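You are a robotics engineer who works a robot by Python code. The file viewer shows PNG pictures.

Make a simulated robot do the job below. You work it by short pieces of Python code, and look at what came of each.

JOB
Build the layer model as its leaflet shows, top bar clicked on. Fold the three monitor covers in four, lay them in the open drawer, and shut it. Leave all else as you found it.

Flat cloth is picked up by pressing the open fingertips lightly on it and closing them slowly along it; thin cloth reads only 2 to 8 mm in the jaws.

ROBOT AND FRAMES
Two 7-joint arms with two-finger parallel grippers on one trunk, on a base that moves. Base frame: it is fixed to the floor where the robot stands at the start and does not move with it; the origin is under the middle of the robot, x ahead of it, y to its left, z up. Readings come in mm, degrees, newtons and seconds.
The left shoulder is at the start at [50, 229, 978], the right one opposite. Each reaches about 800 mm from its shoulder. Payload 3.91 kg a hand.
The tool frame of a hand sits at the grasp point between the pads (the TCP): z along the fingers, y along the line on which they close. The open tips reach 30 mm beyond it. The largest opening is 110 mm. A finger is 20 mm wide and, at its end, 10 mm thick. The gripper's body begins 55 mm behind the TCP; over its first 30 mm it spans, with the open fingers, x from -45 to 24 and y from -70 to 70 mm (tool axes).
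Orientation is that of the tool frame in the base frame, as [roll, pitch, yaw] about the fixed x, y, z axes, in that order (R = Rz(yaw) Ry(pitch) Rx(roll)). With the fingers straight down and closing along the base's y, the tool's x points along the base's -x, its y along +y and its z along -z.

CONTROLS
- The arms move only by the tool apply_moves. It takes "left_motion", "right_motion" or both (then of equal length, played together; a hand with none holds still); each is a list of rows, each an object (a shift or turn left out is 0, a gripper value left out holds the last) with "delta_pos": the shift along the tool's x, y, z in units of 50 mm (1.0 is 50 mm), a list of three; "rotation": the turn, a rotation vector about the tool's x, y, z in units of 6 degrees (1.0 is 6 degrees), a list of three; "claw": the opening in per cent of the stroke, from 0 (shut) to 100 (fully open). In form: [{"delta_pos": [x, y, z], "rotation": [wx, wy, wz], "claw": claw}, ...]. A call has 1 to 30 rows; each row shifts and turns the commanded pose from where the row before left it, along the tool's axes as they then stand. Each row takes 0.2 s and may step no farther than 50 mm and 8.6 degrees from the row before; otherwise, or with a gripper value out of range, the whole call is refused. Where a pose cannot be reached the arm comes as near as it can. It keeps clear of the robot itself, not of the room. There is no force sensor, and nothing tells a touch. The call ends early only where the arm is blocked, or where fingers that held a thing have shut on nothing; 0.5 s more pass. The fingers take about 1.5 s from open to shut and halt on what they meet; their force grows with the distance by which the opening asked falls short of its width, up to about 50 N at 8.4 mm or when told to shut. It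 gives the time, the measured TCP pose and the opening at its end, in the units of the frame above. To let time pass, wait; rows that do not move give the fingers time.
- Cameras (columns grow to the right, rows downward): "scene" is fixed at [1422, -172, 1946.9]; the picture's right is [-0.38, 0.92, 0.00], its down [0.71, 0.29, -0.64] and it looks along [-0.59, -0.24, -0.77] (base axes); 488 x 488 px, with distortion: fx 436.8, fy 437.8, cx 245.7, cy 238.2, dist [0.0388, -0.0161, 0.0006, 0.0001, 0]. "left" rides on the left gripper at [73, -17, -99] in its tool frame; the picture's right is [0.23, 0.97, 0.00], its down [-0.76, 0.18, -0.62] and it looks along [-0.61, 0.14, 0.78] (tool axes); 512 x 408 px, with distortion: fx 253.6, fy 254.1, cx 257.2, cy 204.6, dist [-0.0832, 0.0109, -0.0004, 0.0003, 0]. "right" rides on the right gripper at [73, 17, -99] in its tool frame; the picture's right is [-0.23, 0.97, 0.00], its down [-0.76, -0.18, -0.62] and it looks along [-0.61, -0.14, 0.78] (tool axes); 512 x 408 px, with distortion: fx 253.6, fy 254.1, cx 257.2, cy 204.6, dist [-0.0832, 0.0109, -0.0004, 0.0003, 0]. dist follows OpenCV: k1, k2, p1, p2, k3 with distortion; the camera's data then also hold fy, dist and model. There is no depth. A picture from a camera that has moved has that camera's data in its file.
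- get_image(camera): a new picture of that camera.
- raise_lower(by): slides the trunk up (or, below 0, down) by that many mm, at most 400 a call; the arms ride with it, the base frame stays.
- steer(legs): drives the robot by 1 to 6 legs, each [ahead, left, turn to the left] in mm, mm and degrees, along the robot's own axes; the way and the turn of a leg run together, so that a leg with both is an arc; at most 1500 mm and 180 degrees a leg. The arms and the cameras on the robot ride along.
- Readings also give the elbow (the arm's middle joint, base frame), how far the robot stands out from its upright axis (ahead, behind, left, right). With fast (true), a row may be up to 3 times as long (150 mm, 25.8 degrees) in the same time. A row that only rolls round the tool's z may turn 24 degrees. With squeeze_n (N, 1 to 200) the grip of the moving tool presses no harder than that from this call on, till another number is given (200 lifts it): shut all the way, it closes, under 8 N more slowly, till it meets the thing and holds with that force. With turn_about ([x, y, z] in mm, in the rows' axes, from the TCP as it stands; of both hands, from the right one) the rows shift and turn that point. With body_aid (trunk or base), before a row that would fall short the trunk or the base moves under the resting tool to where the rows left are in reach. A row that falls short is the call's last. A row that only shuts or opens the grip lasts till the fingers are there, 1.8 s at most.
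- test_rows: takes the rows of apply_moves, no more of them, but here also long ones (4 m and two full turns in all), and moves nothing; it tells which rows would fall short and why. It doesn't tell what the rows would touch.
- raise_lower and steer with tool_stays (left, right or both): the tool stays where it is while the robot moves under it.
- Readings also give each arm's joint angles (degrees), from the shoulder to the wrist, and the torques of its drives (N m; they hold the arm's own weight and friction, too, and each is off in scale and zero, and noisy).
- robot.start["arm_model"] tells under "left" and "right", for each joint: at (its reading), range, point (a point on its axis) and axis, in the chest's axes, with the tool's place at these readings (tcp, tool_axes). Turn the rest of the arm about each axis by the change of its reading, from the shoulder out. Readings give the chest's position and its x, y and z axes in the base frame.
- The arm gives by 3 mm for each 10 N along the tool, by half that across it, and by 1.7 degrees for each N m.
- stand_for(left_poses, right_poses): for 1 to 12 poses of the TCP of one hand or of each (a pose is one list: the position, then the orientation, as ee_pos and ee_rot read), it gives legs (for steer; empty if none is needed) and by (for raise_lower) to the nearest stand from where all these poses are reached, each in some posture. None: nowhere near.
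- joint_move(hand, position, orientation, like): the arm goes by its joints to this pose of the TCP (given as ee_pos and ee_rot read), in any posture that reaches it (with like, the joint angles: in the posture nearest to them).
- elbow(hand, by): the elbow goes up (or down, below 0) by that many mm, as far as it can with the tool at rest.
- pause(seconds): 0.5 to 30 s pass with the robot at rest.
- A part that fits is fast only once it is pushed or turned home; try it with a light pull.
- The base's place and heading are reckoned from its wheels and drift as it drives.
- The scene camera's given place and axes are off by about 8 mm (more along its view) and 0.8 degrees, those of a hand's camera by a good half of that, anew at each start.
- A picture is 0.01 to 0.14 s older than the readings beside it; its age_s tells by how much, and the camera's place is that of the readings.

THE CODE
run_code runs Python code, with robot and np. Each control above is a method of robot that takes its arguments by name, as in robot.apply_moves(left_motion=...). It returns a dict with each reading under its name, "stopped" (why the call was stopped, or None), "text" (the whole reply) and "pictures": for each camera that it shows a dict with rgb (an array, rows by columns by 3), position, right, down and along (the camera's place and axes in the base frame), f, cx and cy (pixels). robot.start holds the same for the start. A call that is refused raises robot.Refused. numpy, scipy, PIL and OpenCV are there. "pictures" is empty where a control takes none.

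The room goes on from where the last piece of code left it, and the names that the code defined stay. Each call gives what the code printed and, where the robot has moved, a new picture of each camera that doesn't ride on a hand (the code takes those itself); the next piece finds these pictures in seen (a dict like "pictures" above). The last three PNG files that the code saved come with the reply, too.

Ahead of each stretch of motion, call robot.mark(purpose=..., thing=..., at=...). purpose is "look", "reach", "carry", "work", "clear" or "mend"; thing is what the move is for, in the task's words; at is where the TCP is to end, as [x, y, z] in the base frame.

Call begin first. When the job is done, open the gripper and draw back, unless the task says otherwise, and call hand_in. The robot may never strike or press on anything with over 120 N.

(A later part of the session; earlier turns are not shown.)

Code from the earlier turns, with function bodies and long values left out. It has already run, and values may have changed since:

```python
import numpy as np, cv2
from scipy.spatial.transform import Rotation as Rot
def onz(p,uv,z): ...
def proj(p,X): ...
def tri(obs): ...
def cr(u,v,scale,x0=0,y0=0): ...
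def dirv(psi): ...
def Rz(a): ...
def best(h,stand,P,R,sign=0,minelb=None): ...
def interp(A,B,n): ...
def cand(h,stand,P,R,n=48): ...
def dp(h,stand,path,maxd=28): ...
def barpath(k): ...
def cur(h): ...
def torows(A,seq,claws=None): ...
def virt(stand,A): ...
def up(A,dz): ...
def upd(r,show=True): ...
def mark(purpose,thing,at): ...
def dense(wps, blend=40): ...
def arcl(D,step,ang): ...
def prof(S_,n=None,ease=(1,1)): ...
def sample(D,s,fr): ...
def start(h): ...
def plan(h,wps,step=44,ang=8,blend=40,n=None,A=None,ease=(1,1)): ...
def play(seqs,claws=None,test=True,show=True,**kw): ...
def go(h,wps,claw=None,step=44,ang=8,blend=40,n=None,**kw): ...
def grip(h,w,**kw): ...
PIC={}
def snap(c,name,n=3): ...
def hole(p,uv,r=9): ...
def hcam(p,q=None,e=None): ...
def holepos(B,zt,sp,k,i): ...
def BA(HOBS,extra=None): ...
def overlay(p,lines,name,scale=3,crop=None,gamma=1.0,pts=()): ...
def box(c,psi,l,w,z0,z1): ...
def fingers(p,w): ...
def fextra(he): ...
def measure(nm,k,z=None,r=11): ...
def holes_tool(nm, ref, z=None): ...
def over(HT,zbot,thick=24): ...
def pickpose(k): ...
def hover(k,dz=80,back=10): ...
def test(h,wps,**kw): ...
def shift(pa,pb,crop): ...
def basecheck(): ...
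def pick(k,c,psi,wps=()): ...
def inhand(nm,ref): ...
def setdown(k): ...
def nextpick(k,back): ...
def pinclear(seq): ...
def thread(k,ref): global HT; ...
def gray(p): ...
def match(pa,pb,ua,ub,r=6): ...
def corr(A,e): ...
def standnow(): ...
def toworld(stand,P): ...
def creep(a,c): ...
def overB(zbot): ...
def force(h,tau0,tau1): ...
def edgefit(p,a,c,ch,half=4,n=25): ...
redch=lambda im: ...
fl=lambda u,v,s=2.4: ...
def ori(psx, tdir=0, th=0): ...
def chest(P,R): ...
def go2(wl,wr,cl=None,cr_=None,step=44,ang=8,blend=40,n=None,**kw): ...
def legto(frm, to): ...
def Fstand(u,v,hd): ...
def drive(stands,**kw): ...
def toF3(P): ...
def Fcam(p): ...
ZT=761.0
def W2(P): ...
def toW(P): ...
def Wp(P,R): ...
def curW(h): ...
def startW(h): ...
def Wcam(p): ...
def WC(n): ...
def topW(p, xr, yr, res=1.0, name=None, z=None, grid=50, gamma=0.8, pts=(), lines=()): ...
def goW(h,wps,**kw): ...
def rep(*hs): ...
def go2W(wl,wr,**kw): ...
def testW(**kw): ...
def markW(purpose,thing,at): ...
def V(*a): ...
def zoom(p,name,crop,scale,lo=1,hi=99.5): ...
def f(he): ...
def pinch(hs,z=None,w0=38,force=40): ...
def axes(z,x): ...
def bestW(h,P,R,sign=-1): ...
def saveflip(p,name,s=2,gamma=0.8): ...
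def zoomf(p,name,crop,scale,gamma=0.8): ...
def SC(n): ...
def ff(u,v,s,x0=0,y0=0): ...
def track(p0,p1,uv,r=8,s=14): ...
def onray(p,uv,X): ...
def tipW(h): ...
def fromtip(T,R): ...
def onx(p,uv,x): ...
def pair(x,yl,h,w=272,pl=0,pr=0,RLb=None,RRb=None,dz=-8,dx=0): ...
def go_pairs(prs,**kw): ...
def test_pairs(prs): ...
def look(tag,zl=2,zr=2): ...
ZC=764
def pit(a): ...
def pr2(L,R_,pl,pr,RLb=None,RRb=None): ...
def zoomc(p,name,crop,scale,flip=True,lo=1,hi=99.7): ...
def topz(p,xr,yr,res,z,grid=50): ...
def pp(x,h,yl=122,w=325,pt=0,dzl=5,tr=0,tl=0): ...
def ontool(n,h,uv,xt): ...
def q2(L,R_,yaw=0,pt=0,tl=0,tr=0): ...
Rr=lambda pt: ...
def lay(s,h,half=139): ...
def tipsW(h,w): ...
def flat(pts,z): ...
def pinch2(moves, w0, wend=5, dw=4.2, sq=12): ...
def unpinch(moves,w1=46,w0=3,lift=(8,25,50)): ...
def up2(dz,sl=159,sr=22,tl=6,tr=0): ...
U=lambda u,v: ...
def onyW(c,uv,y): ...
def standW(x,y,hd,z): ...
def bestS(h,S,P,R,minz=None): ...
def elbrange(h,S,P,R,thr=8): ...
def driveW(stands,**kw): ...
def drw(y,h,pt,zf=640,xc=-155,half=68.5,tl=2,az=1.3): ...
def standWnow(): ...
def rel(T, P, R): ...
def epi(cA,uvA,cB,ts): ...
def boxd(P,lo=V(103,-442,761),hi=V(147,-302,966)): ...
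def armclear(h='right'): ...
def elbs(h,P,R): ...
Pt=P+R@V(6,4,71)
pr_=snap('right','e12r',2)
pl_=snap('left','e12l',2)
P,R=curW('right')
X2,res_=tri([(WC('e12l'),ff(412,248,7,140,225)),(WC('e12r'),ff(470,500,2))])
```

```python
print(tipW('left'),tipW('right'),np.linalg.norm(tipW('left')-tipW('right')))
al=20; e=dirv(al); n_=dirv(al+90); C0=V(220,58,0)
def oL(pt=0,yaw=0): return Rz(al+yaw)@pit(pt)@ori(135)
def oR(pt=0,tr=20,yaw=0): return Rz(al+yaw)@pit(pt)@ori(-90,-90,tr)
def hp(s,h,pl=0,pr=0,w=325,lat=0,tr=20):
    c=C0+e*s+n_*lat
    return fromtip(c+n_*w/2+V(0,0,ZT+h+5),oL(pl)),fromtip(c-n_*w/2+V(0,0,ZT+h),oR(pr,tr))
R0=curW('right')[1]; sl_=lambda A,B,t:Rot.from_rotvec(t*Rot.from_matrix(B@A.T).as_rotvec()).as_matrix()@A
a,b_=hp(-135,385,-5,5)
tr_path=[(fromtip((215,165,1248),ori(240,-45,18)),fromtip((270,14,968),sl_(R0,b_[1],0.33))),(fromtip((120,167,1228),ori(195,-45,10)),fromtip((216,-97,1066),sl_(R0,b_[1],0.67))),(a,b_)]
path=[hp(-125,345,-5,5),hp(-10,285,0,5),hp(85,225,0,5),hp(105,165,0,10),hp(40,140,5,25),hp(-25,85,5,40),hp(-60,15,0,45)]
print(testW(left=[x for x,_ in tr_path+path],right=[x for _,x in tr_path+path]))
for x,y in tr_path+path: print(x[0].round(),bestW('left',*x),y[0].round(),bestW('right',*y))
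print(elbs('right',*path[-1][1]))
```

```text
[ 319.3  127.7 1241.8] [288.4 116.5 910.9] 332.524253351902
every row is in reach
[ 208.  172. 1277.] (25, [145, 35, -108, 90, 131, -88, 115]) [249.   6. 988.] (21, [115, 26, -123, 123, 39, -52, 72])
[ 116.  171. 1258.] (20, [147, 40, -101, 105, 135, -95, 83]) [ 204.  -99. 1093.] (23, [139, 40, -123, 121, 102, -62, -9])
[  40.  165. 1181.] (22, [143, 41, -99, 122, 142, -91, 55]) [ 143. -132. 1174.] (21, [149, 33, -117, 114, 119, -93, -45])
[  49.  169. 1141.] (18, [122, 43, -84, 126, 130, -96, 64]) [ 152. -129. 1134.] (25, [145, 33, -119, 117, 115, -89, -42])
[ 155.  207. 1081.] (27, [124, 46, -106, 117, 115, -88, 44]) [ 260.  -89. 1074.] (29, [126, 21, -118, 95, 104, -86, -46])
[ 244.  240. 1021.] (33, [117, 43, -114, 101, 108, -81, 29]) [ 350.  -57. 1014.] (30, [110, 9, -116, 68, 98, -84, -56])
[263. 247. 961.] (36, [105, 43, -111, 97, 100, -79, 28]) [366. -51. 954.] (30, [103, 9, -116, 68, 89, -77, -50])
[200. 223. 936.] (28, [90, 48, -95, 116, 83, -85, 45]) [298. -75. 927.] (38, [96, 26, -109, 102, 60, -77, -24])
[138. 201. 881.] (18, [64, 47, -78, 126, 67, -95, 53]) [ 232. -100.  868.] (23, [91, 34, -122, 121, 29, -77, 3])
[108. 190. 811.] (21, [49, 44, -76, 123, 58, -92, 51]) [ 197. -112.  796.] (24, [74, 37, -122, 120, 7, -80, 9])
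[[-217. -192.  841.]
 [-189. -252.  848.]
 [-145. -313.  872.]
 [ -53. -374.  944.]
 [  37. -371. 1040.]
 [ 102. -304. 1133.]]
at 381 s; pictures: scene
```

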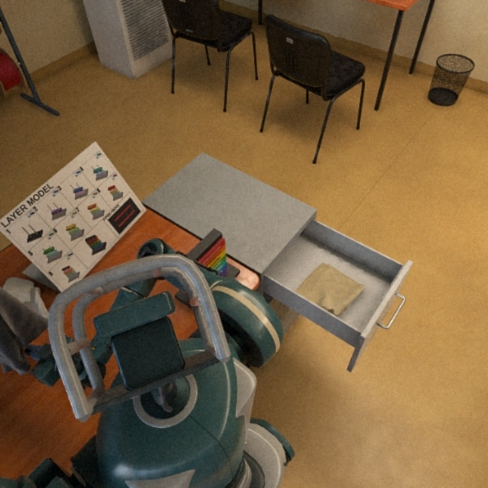

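```python
markW('work','dark monitor cover: spread it between the hands',(143,-132,1174))
go_pairs(tr_path,step=32,ang=7,blend=70)
robot.pause(seconds=1.5); print(armclear())
look('f1'); saveflip(PIC['f1r'],'a.png',2,0.6); saveflip(PIC['f1l'],'b.png',2,0.7); zoom(PIC['f1s'],'c.png',(0,200,260,488),3)
```

```text
t 385.8 left W [  40.4  165.1 1181.4] err [ 0.3 -0.4  0.5] grip 1.9 q [130, 41, -85, 122, 137, -98, 63]
t 385.8 right W [ 143.2 -132.1 1174.2] err [ 0.3 -0.   0.1] grip 2.2 q [144, 35, -111, 114, 116, -98, -43]
(array([ -24., -347., 1358.]), 350)
at 388 s; pictures: scene, a.png, b.png, c.png
```

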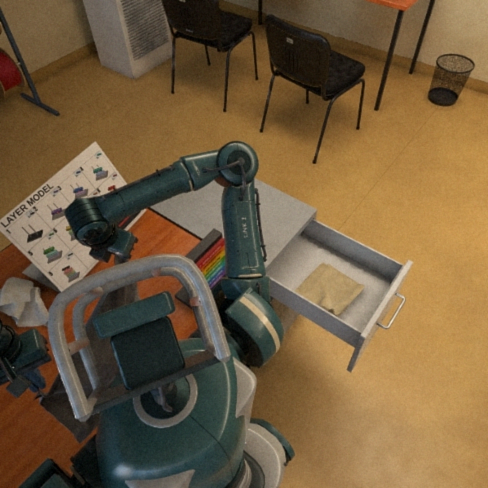

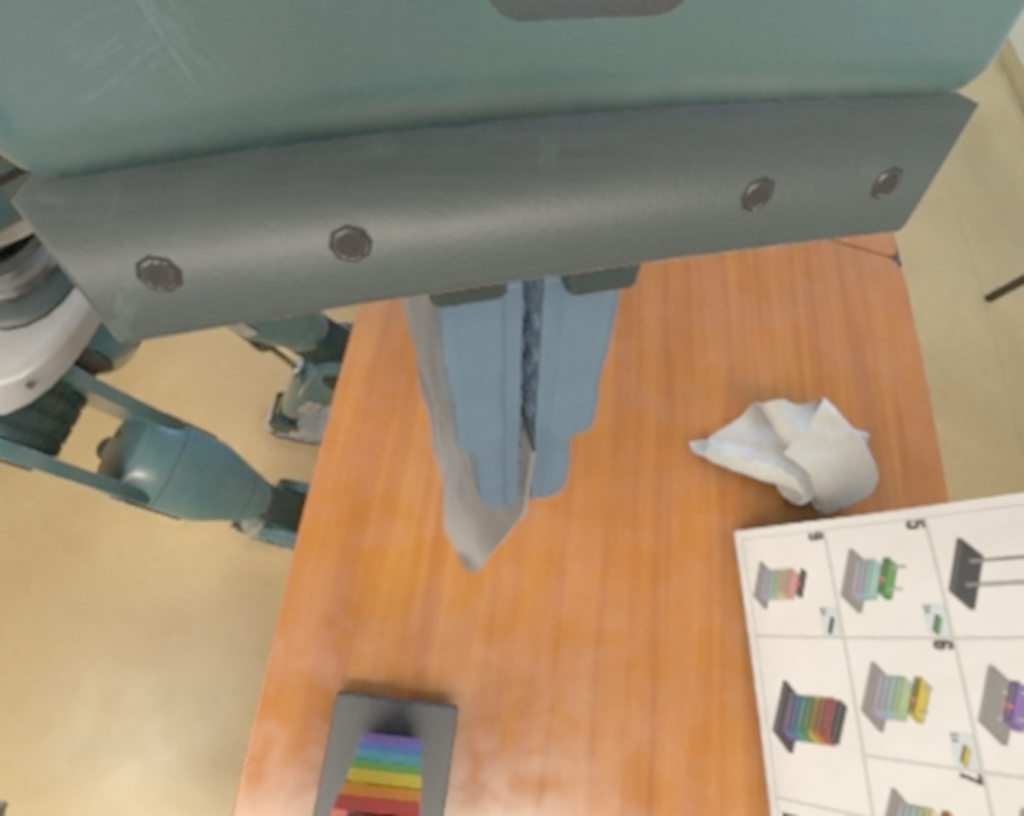

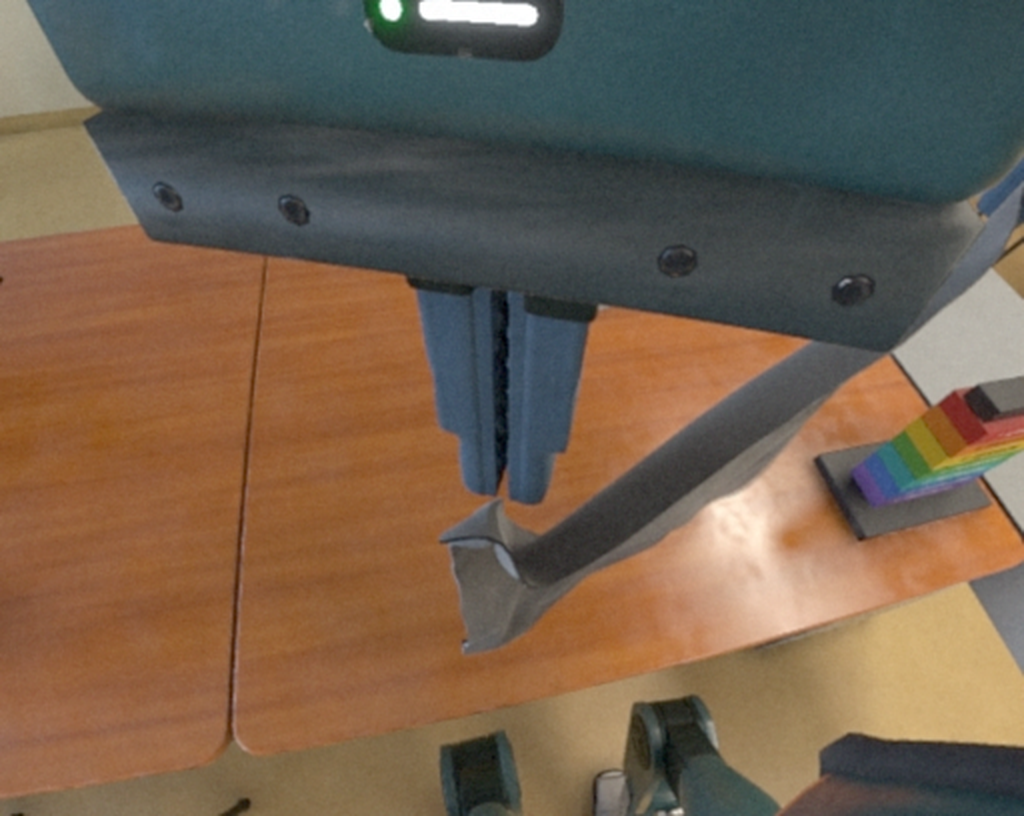

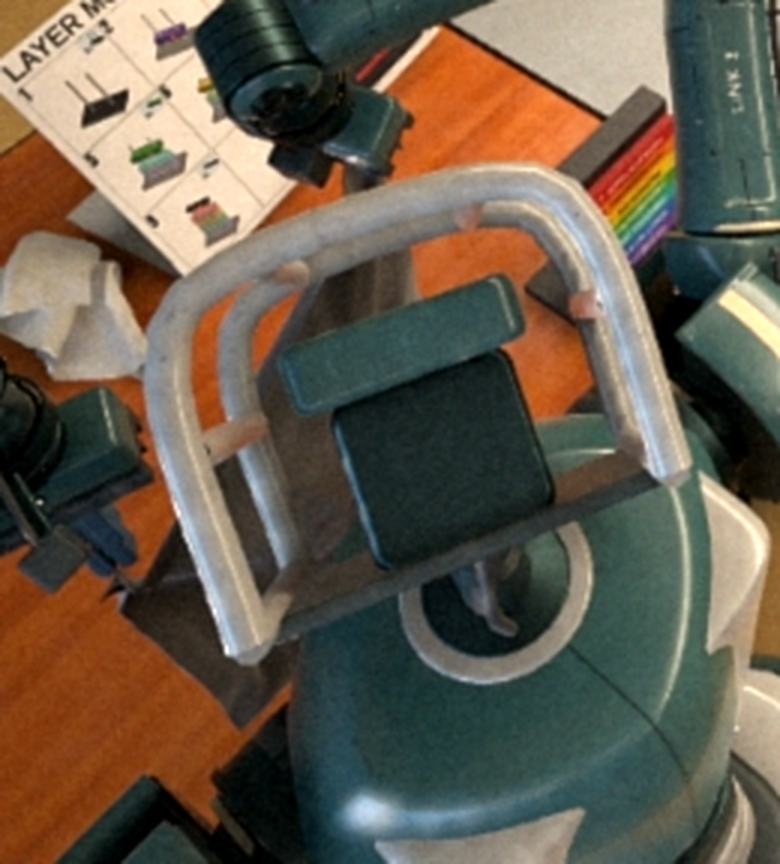

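```python
sc=SC('f1s'); cl1=WC('f1l'); cr1=WC('f1r')
print('bottom left',tri([(cl1,ff(465,652,2)),(sc,cr(237,725,3,0,200))]))
print('top left corner',tri([(cl1,ff(440,541,2)),(sc,cr(105,598,3,0,200))]),tipW('left'),proj(sc,tipW('left')))
print('bottom right',tri([(cr1,ff(474,571,2)),(cl1,ff(765,470,2))]))
zoomf(PIC['f1l'],'a.png',(205,215,305,335),8,0.7); zoomf(PIC['f1r'],'b.png',(205,190,305,300),8,0.8)
```

```text
bottom left (array([ 29.6, 186.6, 882. ]), [array([ 1.4, -0.3]), array([ 0.8, -0.8])])
top left corner (array([   9.1,  188.1, 1183.8]), [array([ 3.6, -0.3]), array([ 0.8, -0.7])]) [  37.6  164.5 1151. ] [[ 43.4 385.3]]
bottom right (array([ 160.6, -157. ,  819.5]), [array([ 6. , -1.3]), array([3.4, 4. ])])
at 388 s; pictures: a.png, b.png
```

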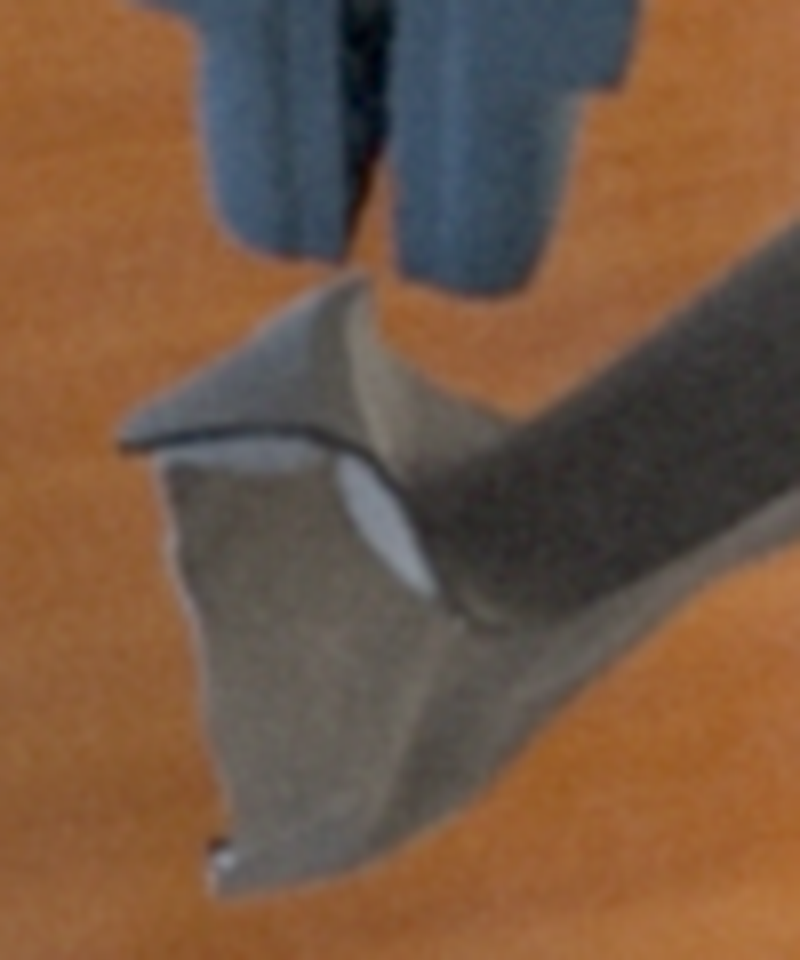

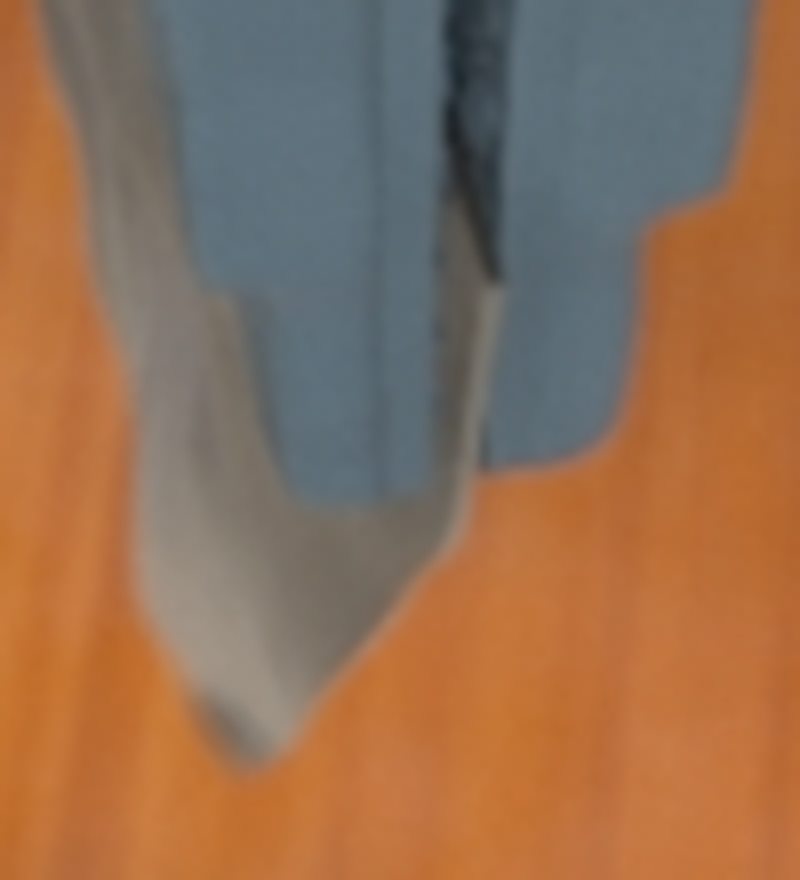

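```python
markW('work','dark monitor cover: lay its lower half down',(360,-50,950))
go_pairs([hp(-126,338,-5,5,w=328),hp(-20,275,0,5,w=329),hp(78,215,0,5,w=329),hp(98,160,0,8,w=329)],step=26,blend=40)
look('f2'); saveflip(PIC['f2l'],'c.png',2,0.7)
topW(WC('f2r'),(0,420),(-260,320),0.7,'a.png',z=ZC-1,gamma=0.7); topW(WC('f2l'),(0,420),(-260,320),0.7,'b.png',z=ZC-1,gamma=0.7)
```

```text
t 391.9 left W [255.7 245.6 956.7] err [-0.1 -0.5  0.7] grip 1.9 q [101, 45, -106, 99, 97, -81, 30]
t 391.9 right W [361.6 -54.7 949.7] err [0.4 0.  0.8] grip 2.2 q [106, 7, -123, 68, 96, -74, -52]
at 392 s; pictures: scene, c.png, a.png, b.png
```

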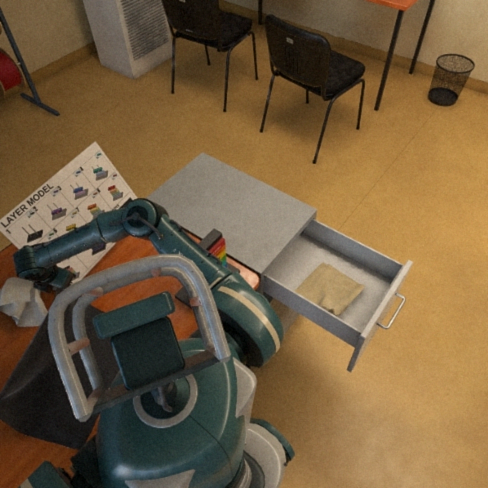

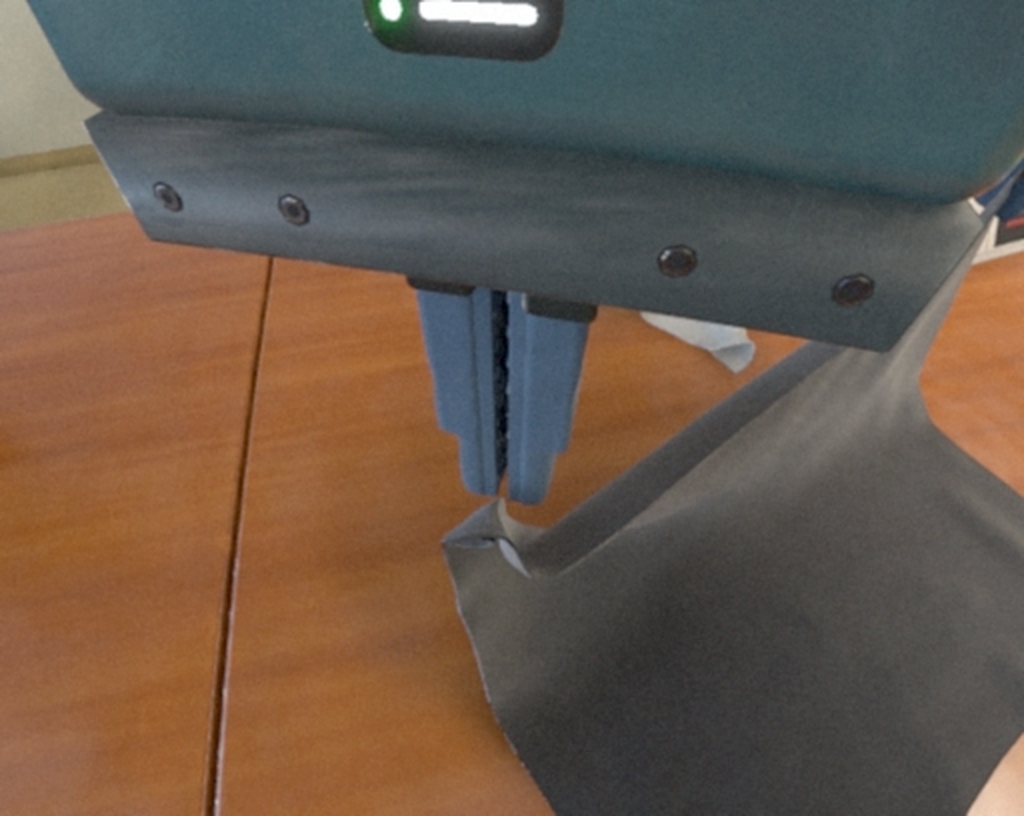

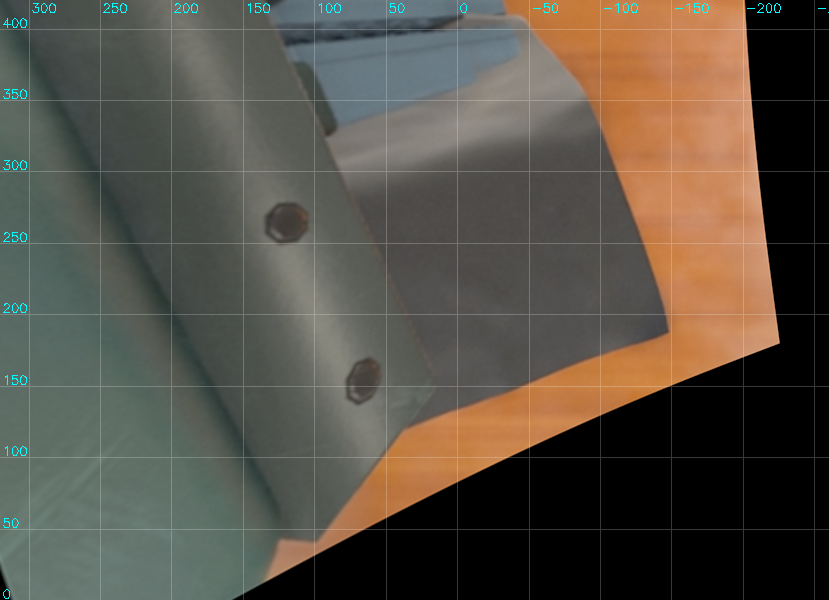

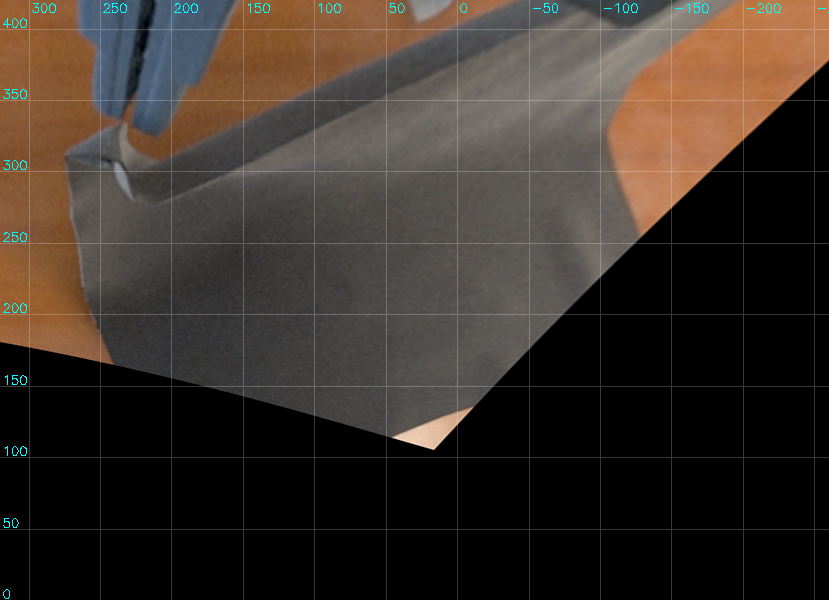

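```python
print(onz(SC('f2s'),(80,450),ZC).round())
markW('work','dark monitor cover: first fold',(195,-115,820))
go_pairs([hp(35,145,0,18,w=329,lat=-1),hp(-28,102,0,28,w=329,lat=-2),hp(-74,44,0,35,w=329,lat=-2)],step=22,blend=40)
print(armclear())
look('f3'); saveflip(PIC['f3r'],'a.png',2,0.6); saveflip(PIC['f3l'],'b.png',2,0.6); zoom(PIC['f3s'],'c.png',(0,200,260,488),3)
```

```text
[ 64. 200. 764.]
t 395.2 left W [ 94.8 184.5 840.2] err [-0.1 -0.9  0.2] grip 1.9 q [90, 42, -116, 128, 73, -70, 66]
t 395.2 right W [ 188.2 -119.6  828.5] err [-0.5  0.   0.4] grip 2.2 q [88, 35, -127, 125, 26, -78, 6]
(array([  75., -352., 1128.]), 99)
at 395 s; pictures: scene, a.png, b.png, c.png
```

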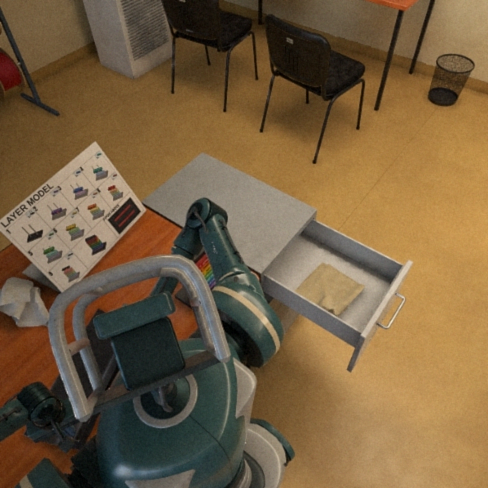

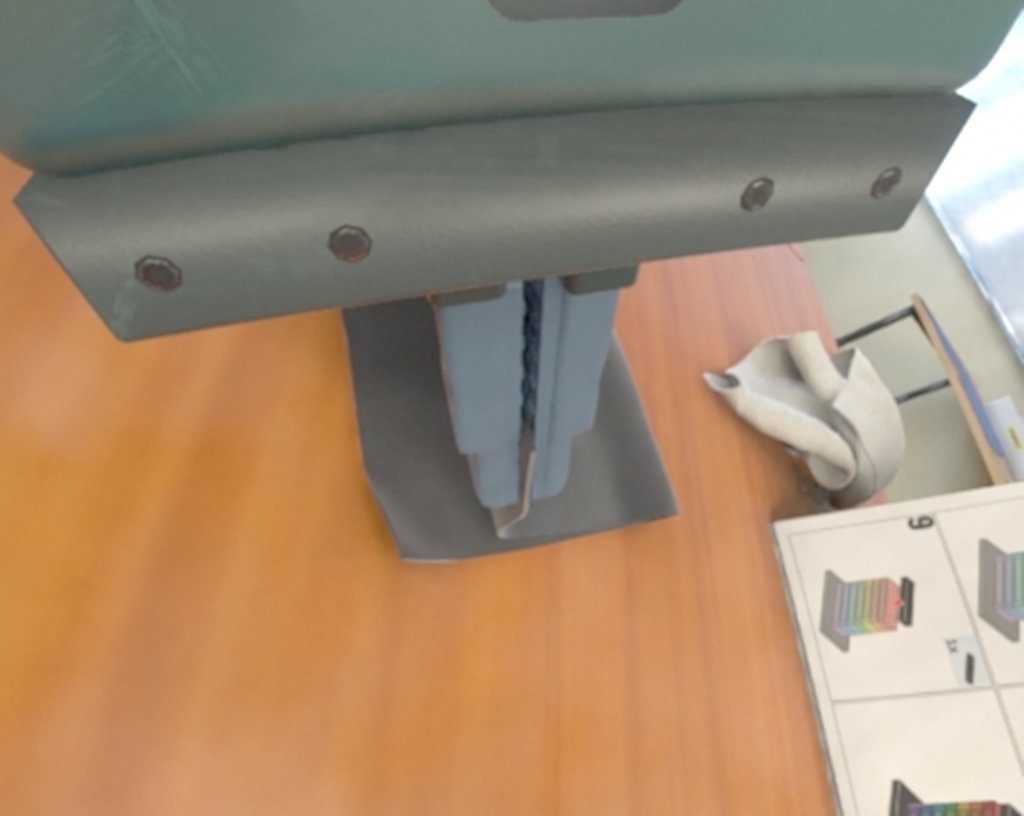

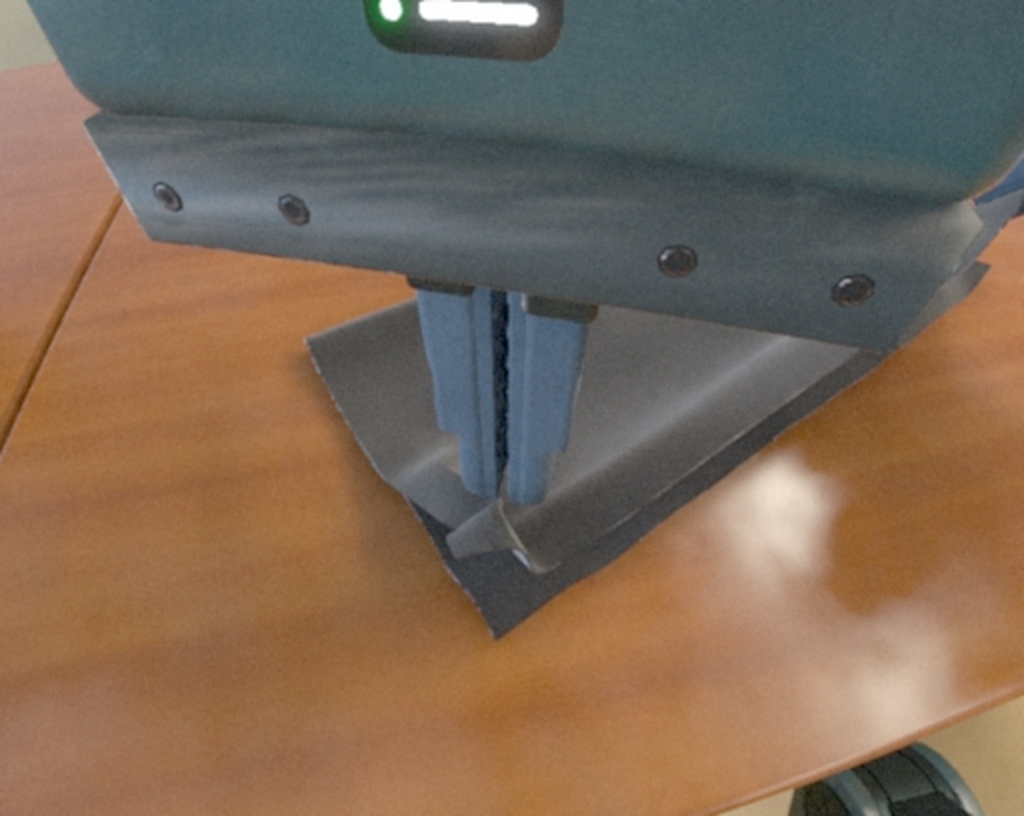

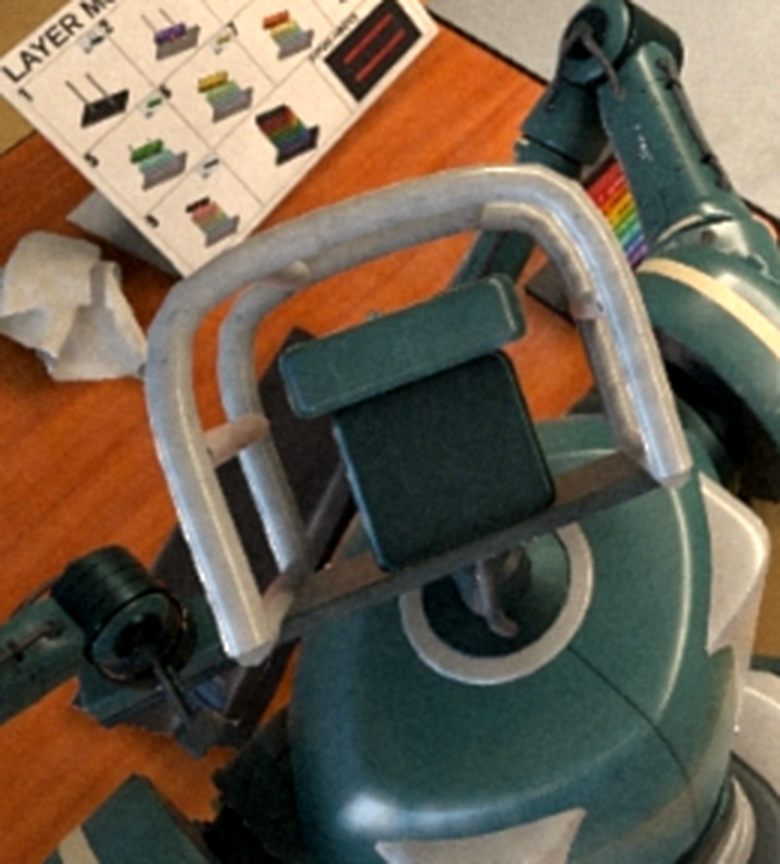

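```python
def sl(P): d=np.array(P)-C0; return np.array([d@e,d@n_,P[2]-ZT]).round(0)
cl1,cr1=WC('f3l'),WC('f3r')
print('near L',sl(onz(cl1,ff(497,639,2),763)),'fold L',sl(onz(cl1,ff(305,341,2),767)),'near R',sl(onz(cl1,ff(990,264,2),763)),sl(onz(cr1,ff(402,560,2),763)),'fold R',sl(onz(cr1,ff(679,513,2),767)))
print('near mid',sl(onz(cl1,ff(700,495,2),763)),sl(onz(cr1,ff(355,420,2),763)))
for uv in [(560,566),(650,505),(750,428),(850,355)]: print(uv,[sl(onz(cl1,ff(*uv,2),z)) for z in (765,780,795)])
for uv in [(455,558),(500,502),(535,572)]: print(uv,[sl(onz(cl1,ff(*uv,2),z)) for z in (790,800,810)])
print(sl(tipW('left')),sl(tipW('right')))
zoomf(PIC['f3l'],'a.png',(180,160,460,330),4,0.6)
```

```text
near L [-103.  184.    2.] fold L [ 63. 194.   6.] near R [ -86. -199.    2.] [ -92. -182.    2.] fold R [  68. -183.    6.]
near mid [-100.   88.    2.] [-101. -134.    2.]
(560, 566) [array([-94., 152.,   4.]), array([-98., 157.,  19.]), array([-102.,  161.,   34.])]
(650, 505) [array([-93., 109.,   4.]), array([-97., 117.,  19.]), array([-101.,  125.,   34.])]
(750, 428) [array([-88.,  47.,   4.]), array([-93.,  60.,  19.]), array([-97.,  74.,  34.])]
(850, 355) [array([-85., -34.,   4.]), array([-90., -13.,  19.]), array([-95.,   7.,  34.])]
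(455, 558) [array([-81., 186.,  29.]), array([-85., 187.,  39.]), array([-89., 188.,  49.])]
(500, 502) [array([-72., 164.,  29.]), array([-77., 167.,  39.]), array([-81., 169.,  49.])]
(535, 572) [array([-98., 167.,  29.]), array([-101.,  170.,   39.]), array([-104.,  172.,   49.])]
[-74. 163.  49.] [ -74. -167.   44.]
at 395 s; pictures: a.png
```

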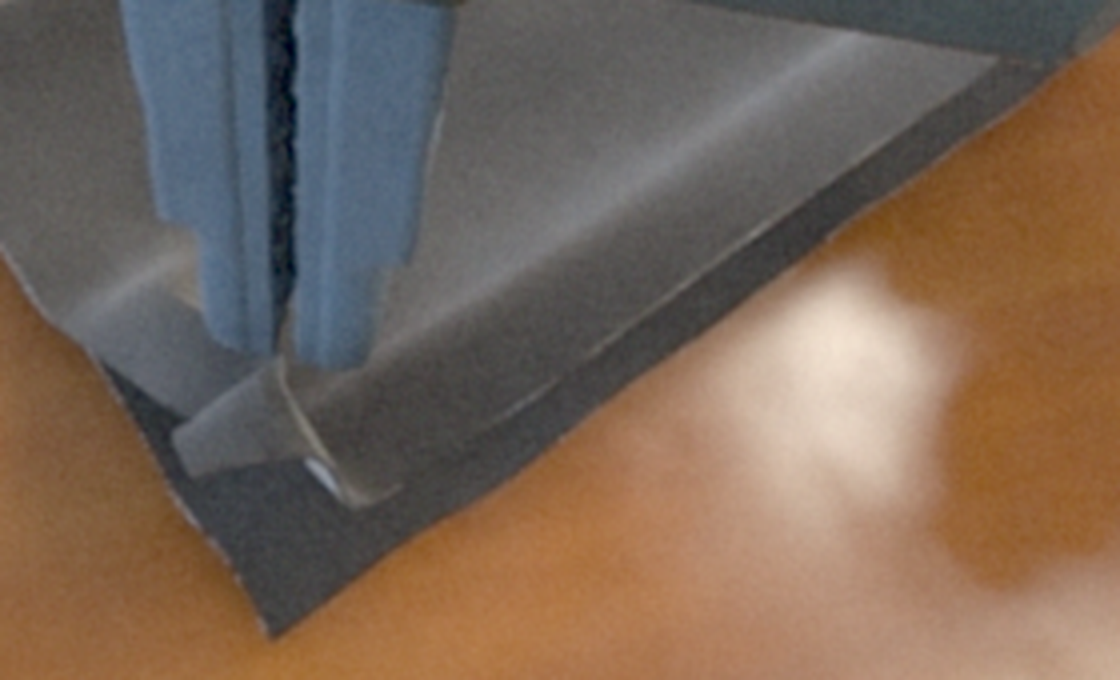

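```python
go_pairs([hp(-63,27,0,35,w=329,lat=-1),hp(-56,13,0,35,w=329,lat=0)],step=10,blend=5)
markW('clear','dark monitor cover: let go of the first fold',(170,-100,860))
(PL,RL_),(PR,RR_)=startW('left'),startW('right'); zr=RR_[:,2]
sl1=[(PL+V(0,0,z),RL_) for z in (0,1,3,12,30,55)]; sr1=[(PR+V(0,0,z)-zr*d,RR_) for z,d in ((2,0),(5,0),(7,3),(5,18),(4,38),(10,60))]
play({'left':[Wp(*w) for w in sl1],'right':[Wp(*w) for w in sr1]},{'left':[14,24,24,24,30,40],'right':[13,20,20,20,20,30]},show=False); rep('left','right')
look('f4'); saveflip(PIC['f4r'],'a.png',2,0.6); saveflip(PIC['f4l'],'b.png',2,0.6)
```

```text
t 397.1 left W [110.9 193.2 809.6] err [-0.2 -0.2  0.6] grip 1.9 q [87, 41, -118, 122, 70, -66, 63]
t 397.1 right W [ 205.3 -111.   797.3] err [0.4 0.6 0.2] grip 2.2 q [84, 32, -127, 117, 24, -75, 6]
t 398.9 left W [110.9 193.7 864.8] err [-0.2  0.3  0.8] grip 40.3 q [93, 44, -114, 127, 78, -71, 61]
t 398.9 right W [ 167.4 -103.4  854.4] err [-0.1  0.   1.1] grip 30.0 q [89, 34, -124, 130, 30, -84, 7]
at 399 s; pictures: scene, c.png, a.png, b.png
```

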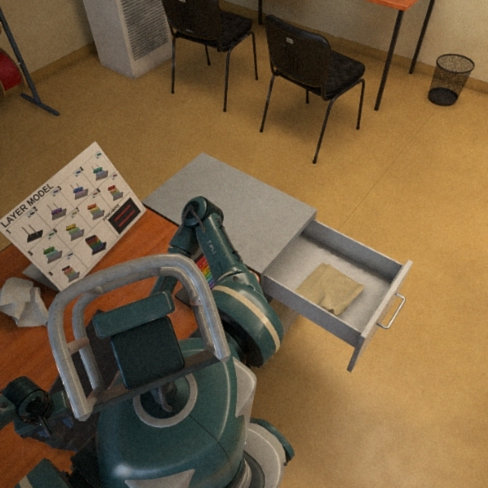

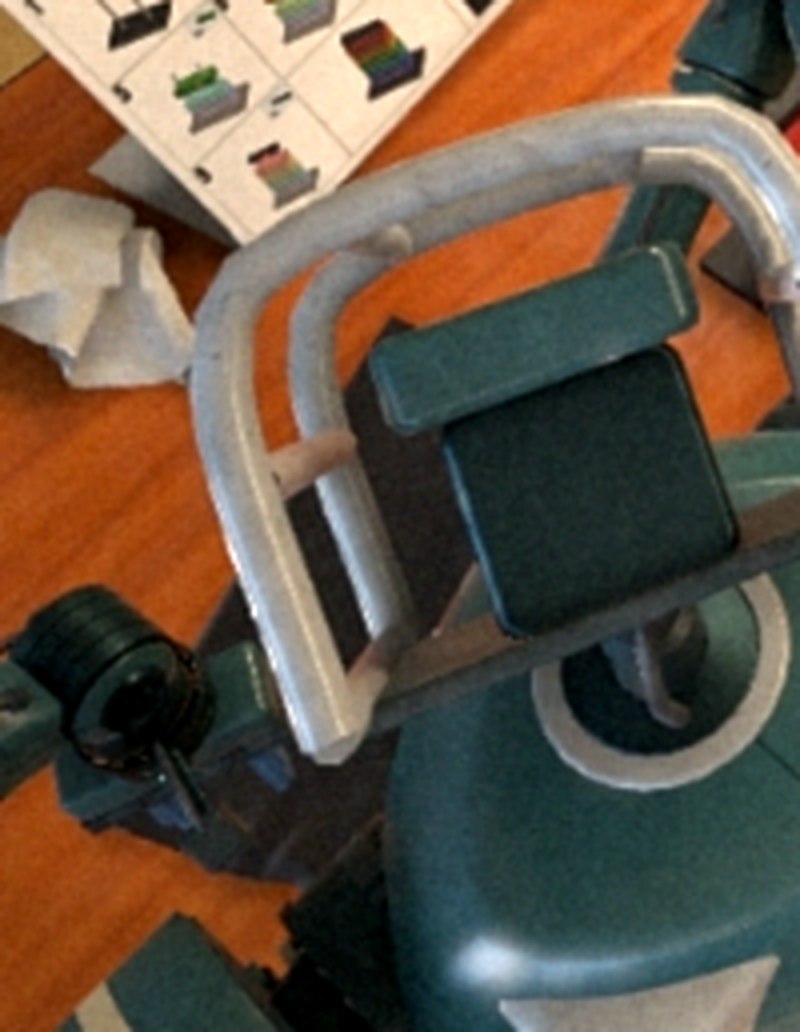

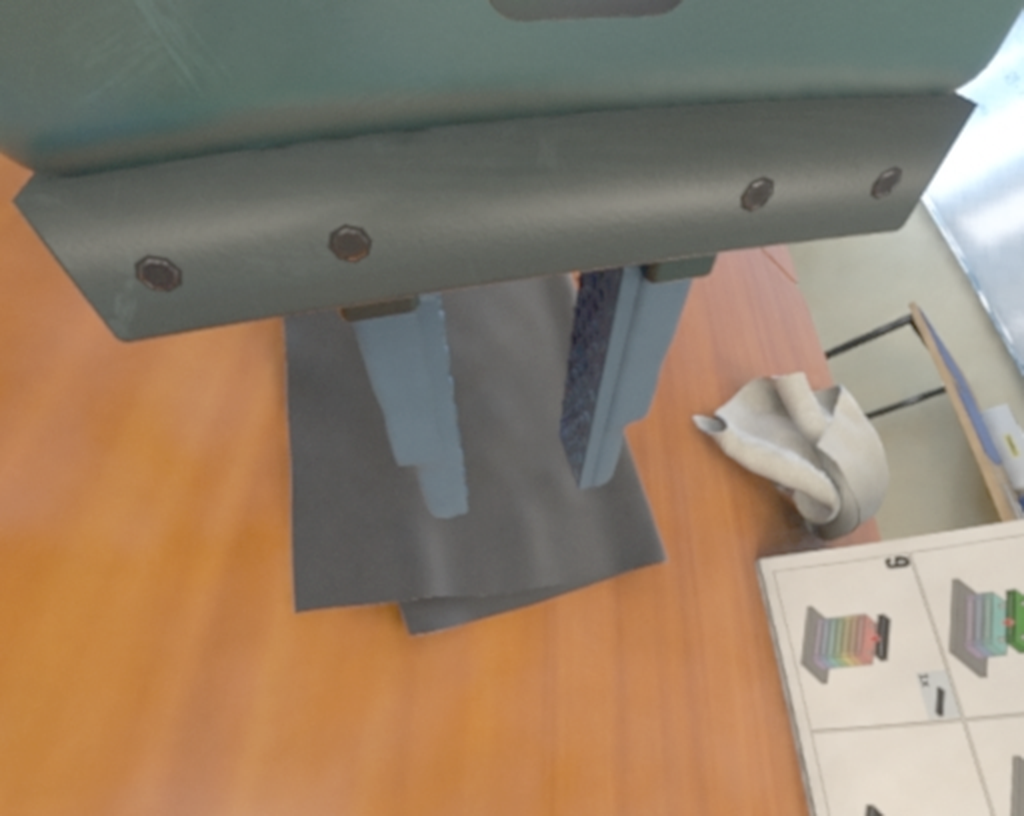

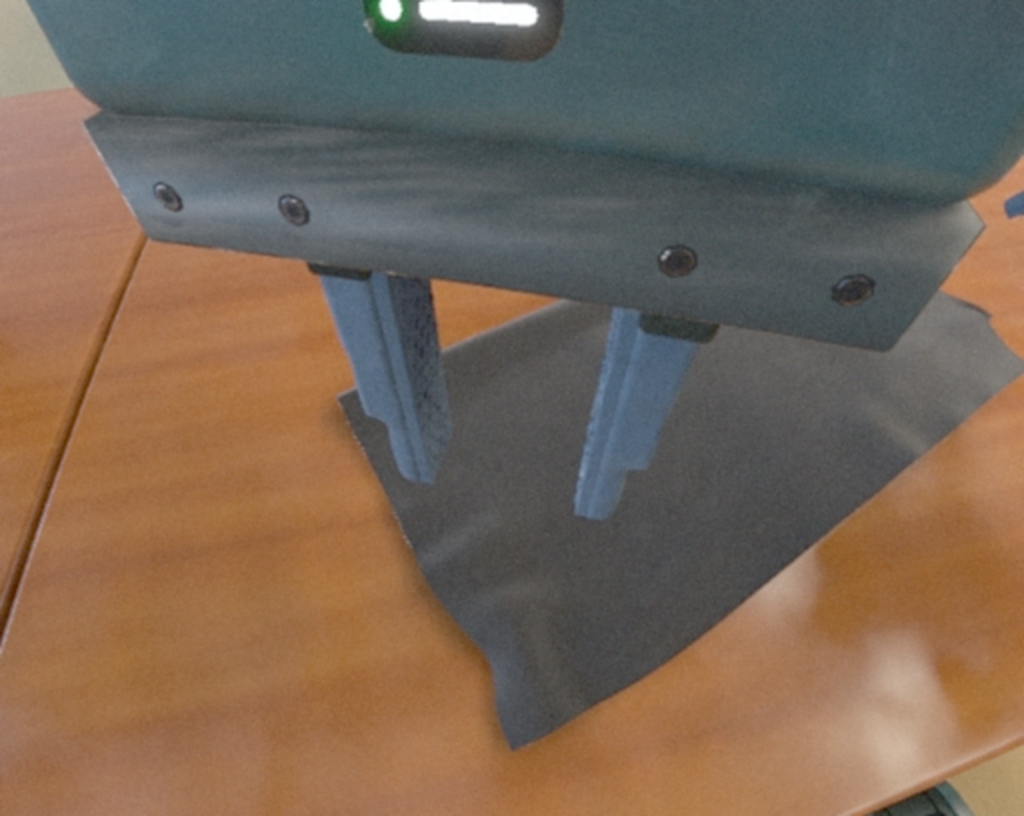

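```python
cl1,cr1=WC('f4l'),WC('f4r')
for nm,c,uv in [('top near R',cr1,(296,612)),('low near R',cr1,(410,635)),('low edge in',cr1,(398,602)),('fold R',cr1,(665,561)),('top mid',cr1,(290,420)),('top near L',cl1,(513,750)),('fold L',cl1,(338,398)),('top edge',cl1,(700,635)),('top edge',cl1,(850,512)),('top edge',cl1,(950,435)),('kink',cl1,(487,655)),('fold mid',cl1,(555,300)),('fold mid',cr1,(578,290)),('fold mid',cr1,(626,435))]:
    print(nm,sl(onz(c,ff(*uv,2),764)))
topW(cl1,(0,380),(-200,300),0.6,'a.png',z=764,gamma=0.55); topW(cr1,(0,380),(-200,300),0.6,'b.png',z=764,gamma=0.6)
```

```text
top near R [-133. -168.    3.]
low near R [ -94. -184.    3.]
low edge in [ -97. -172.    3.]
fold R [  71. -184.    3.]
top mid [-129. -103.    3.]
top near L [-113.  199.    3.]
fold L [ 63. 193.   3.]
top edge [-120.  119.    3.]
top edge [-121.   23.    3.]
top edge [-125.  -63.    3.]
kink [-82. 190.   3.]
fold mid [67. 54.  3.]
fold mid [64. -6.  3.]
fold mid [  68. -107.    3.]
at 399 s; pictures: a.png, b.png
```

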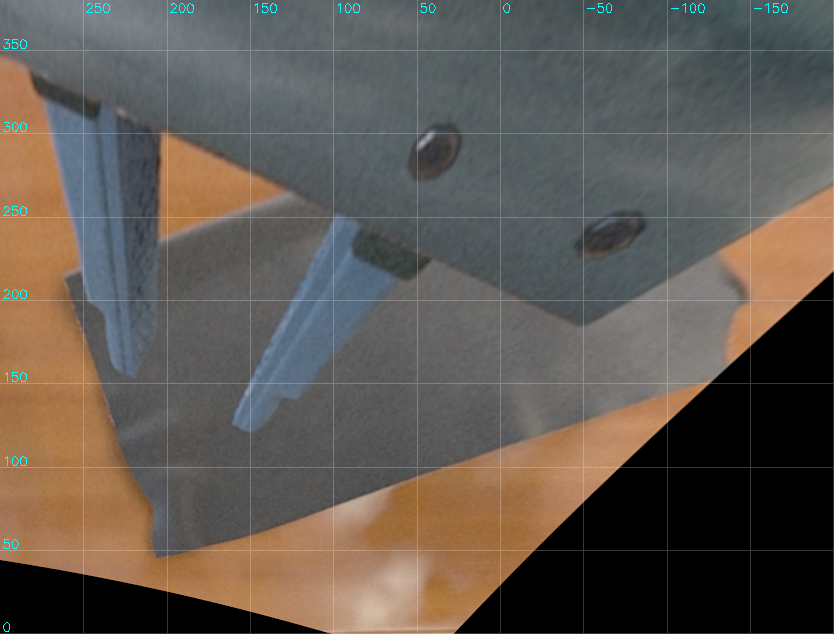

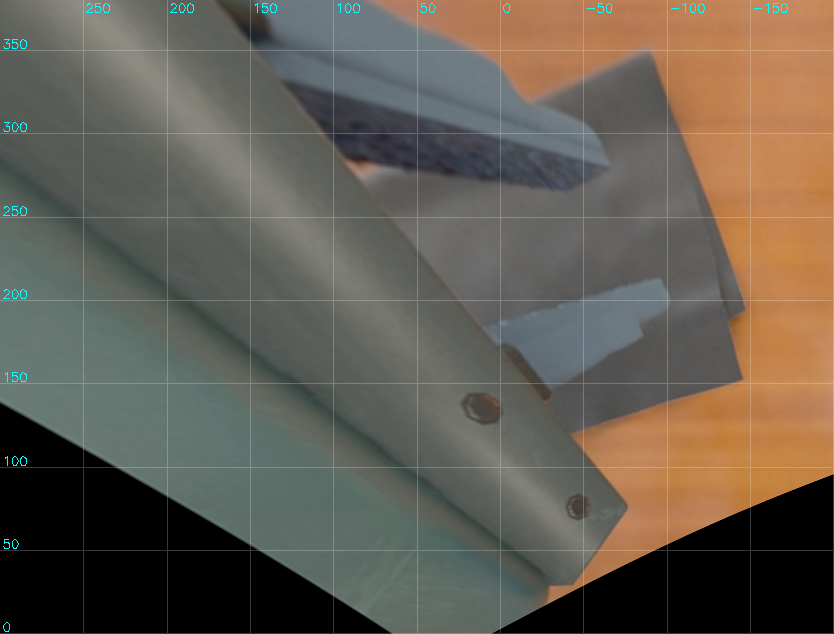

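```python
def SLp(s,lat,h): return C0+e*s+n_*lat+V(0,0,ZT+h)
RLv=ori(al); RRv=ori(al+180)
markW('mend','dark monitor cover: take the top corners again to even the fold',(153,-115,790))
go2W([fromtip(SLp(-85,168,70),ori(90)),fromtip(SLp(-103,170,28),RLv)],[fromtip(SLp(-122,-145,60),Rz(al)@pit(15)@ori(-135,-90,8)),fromtip(SLp(-122,-140,22),RRv)],cl=40,cr_=40,step=30,ang=8,blend=20)
print(armclear())
look('f5')
def topS(cam,sr,lr,res,name,z,pts=(),gamma=0.6,grid=20):
    # top view in the (s,lat) frame about C0
    Q=Rz(al).T; c=dict(cam); c['position']=Q@(np.array(cam['position'])-C0)
    for k in ('right','down','along'): c[k]=Q@np.array(cam[k])
    return topW(c,sr,lr,res,name,z=z,pts=[Q@(np.array(q)-C0) for q in pts],gamma=gamma,grid=grid)
topS(WC('f5l'),(-150,-20),(110,240),0.2,'a.png',764,tipsW('left',40)); topS(WC('f5r'),(-160,-30),(-220,-90),0.2,'b.png',763,tipsW('right',40)); saveflip(PIC['f5l'],'c.png',2,0.6)
```

```text
t 403.1 left W [ 65.2 181.5 819.1] err [ 0.2 -1.   0.1] grip 40.3 q [93, 37, -126, 131, 68, -63, -60]
t 403.1 right W [ 153.4 -115.8  813.6] err [ 0.1 -0.5  0.6] grip 40.0 q [77, 43, -102, 113, 72, -74, 52]
(array([  45., -383., 1090.]), 74)
at 403 s; pictures: scene, a.png, b.png, c.png
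```

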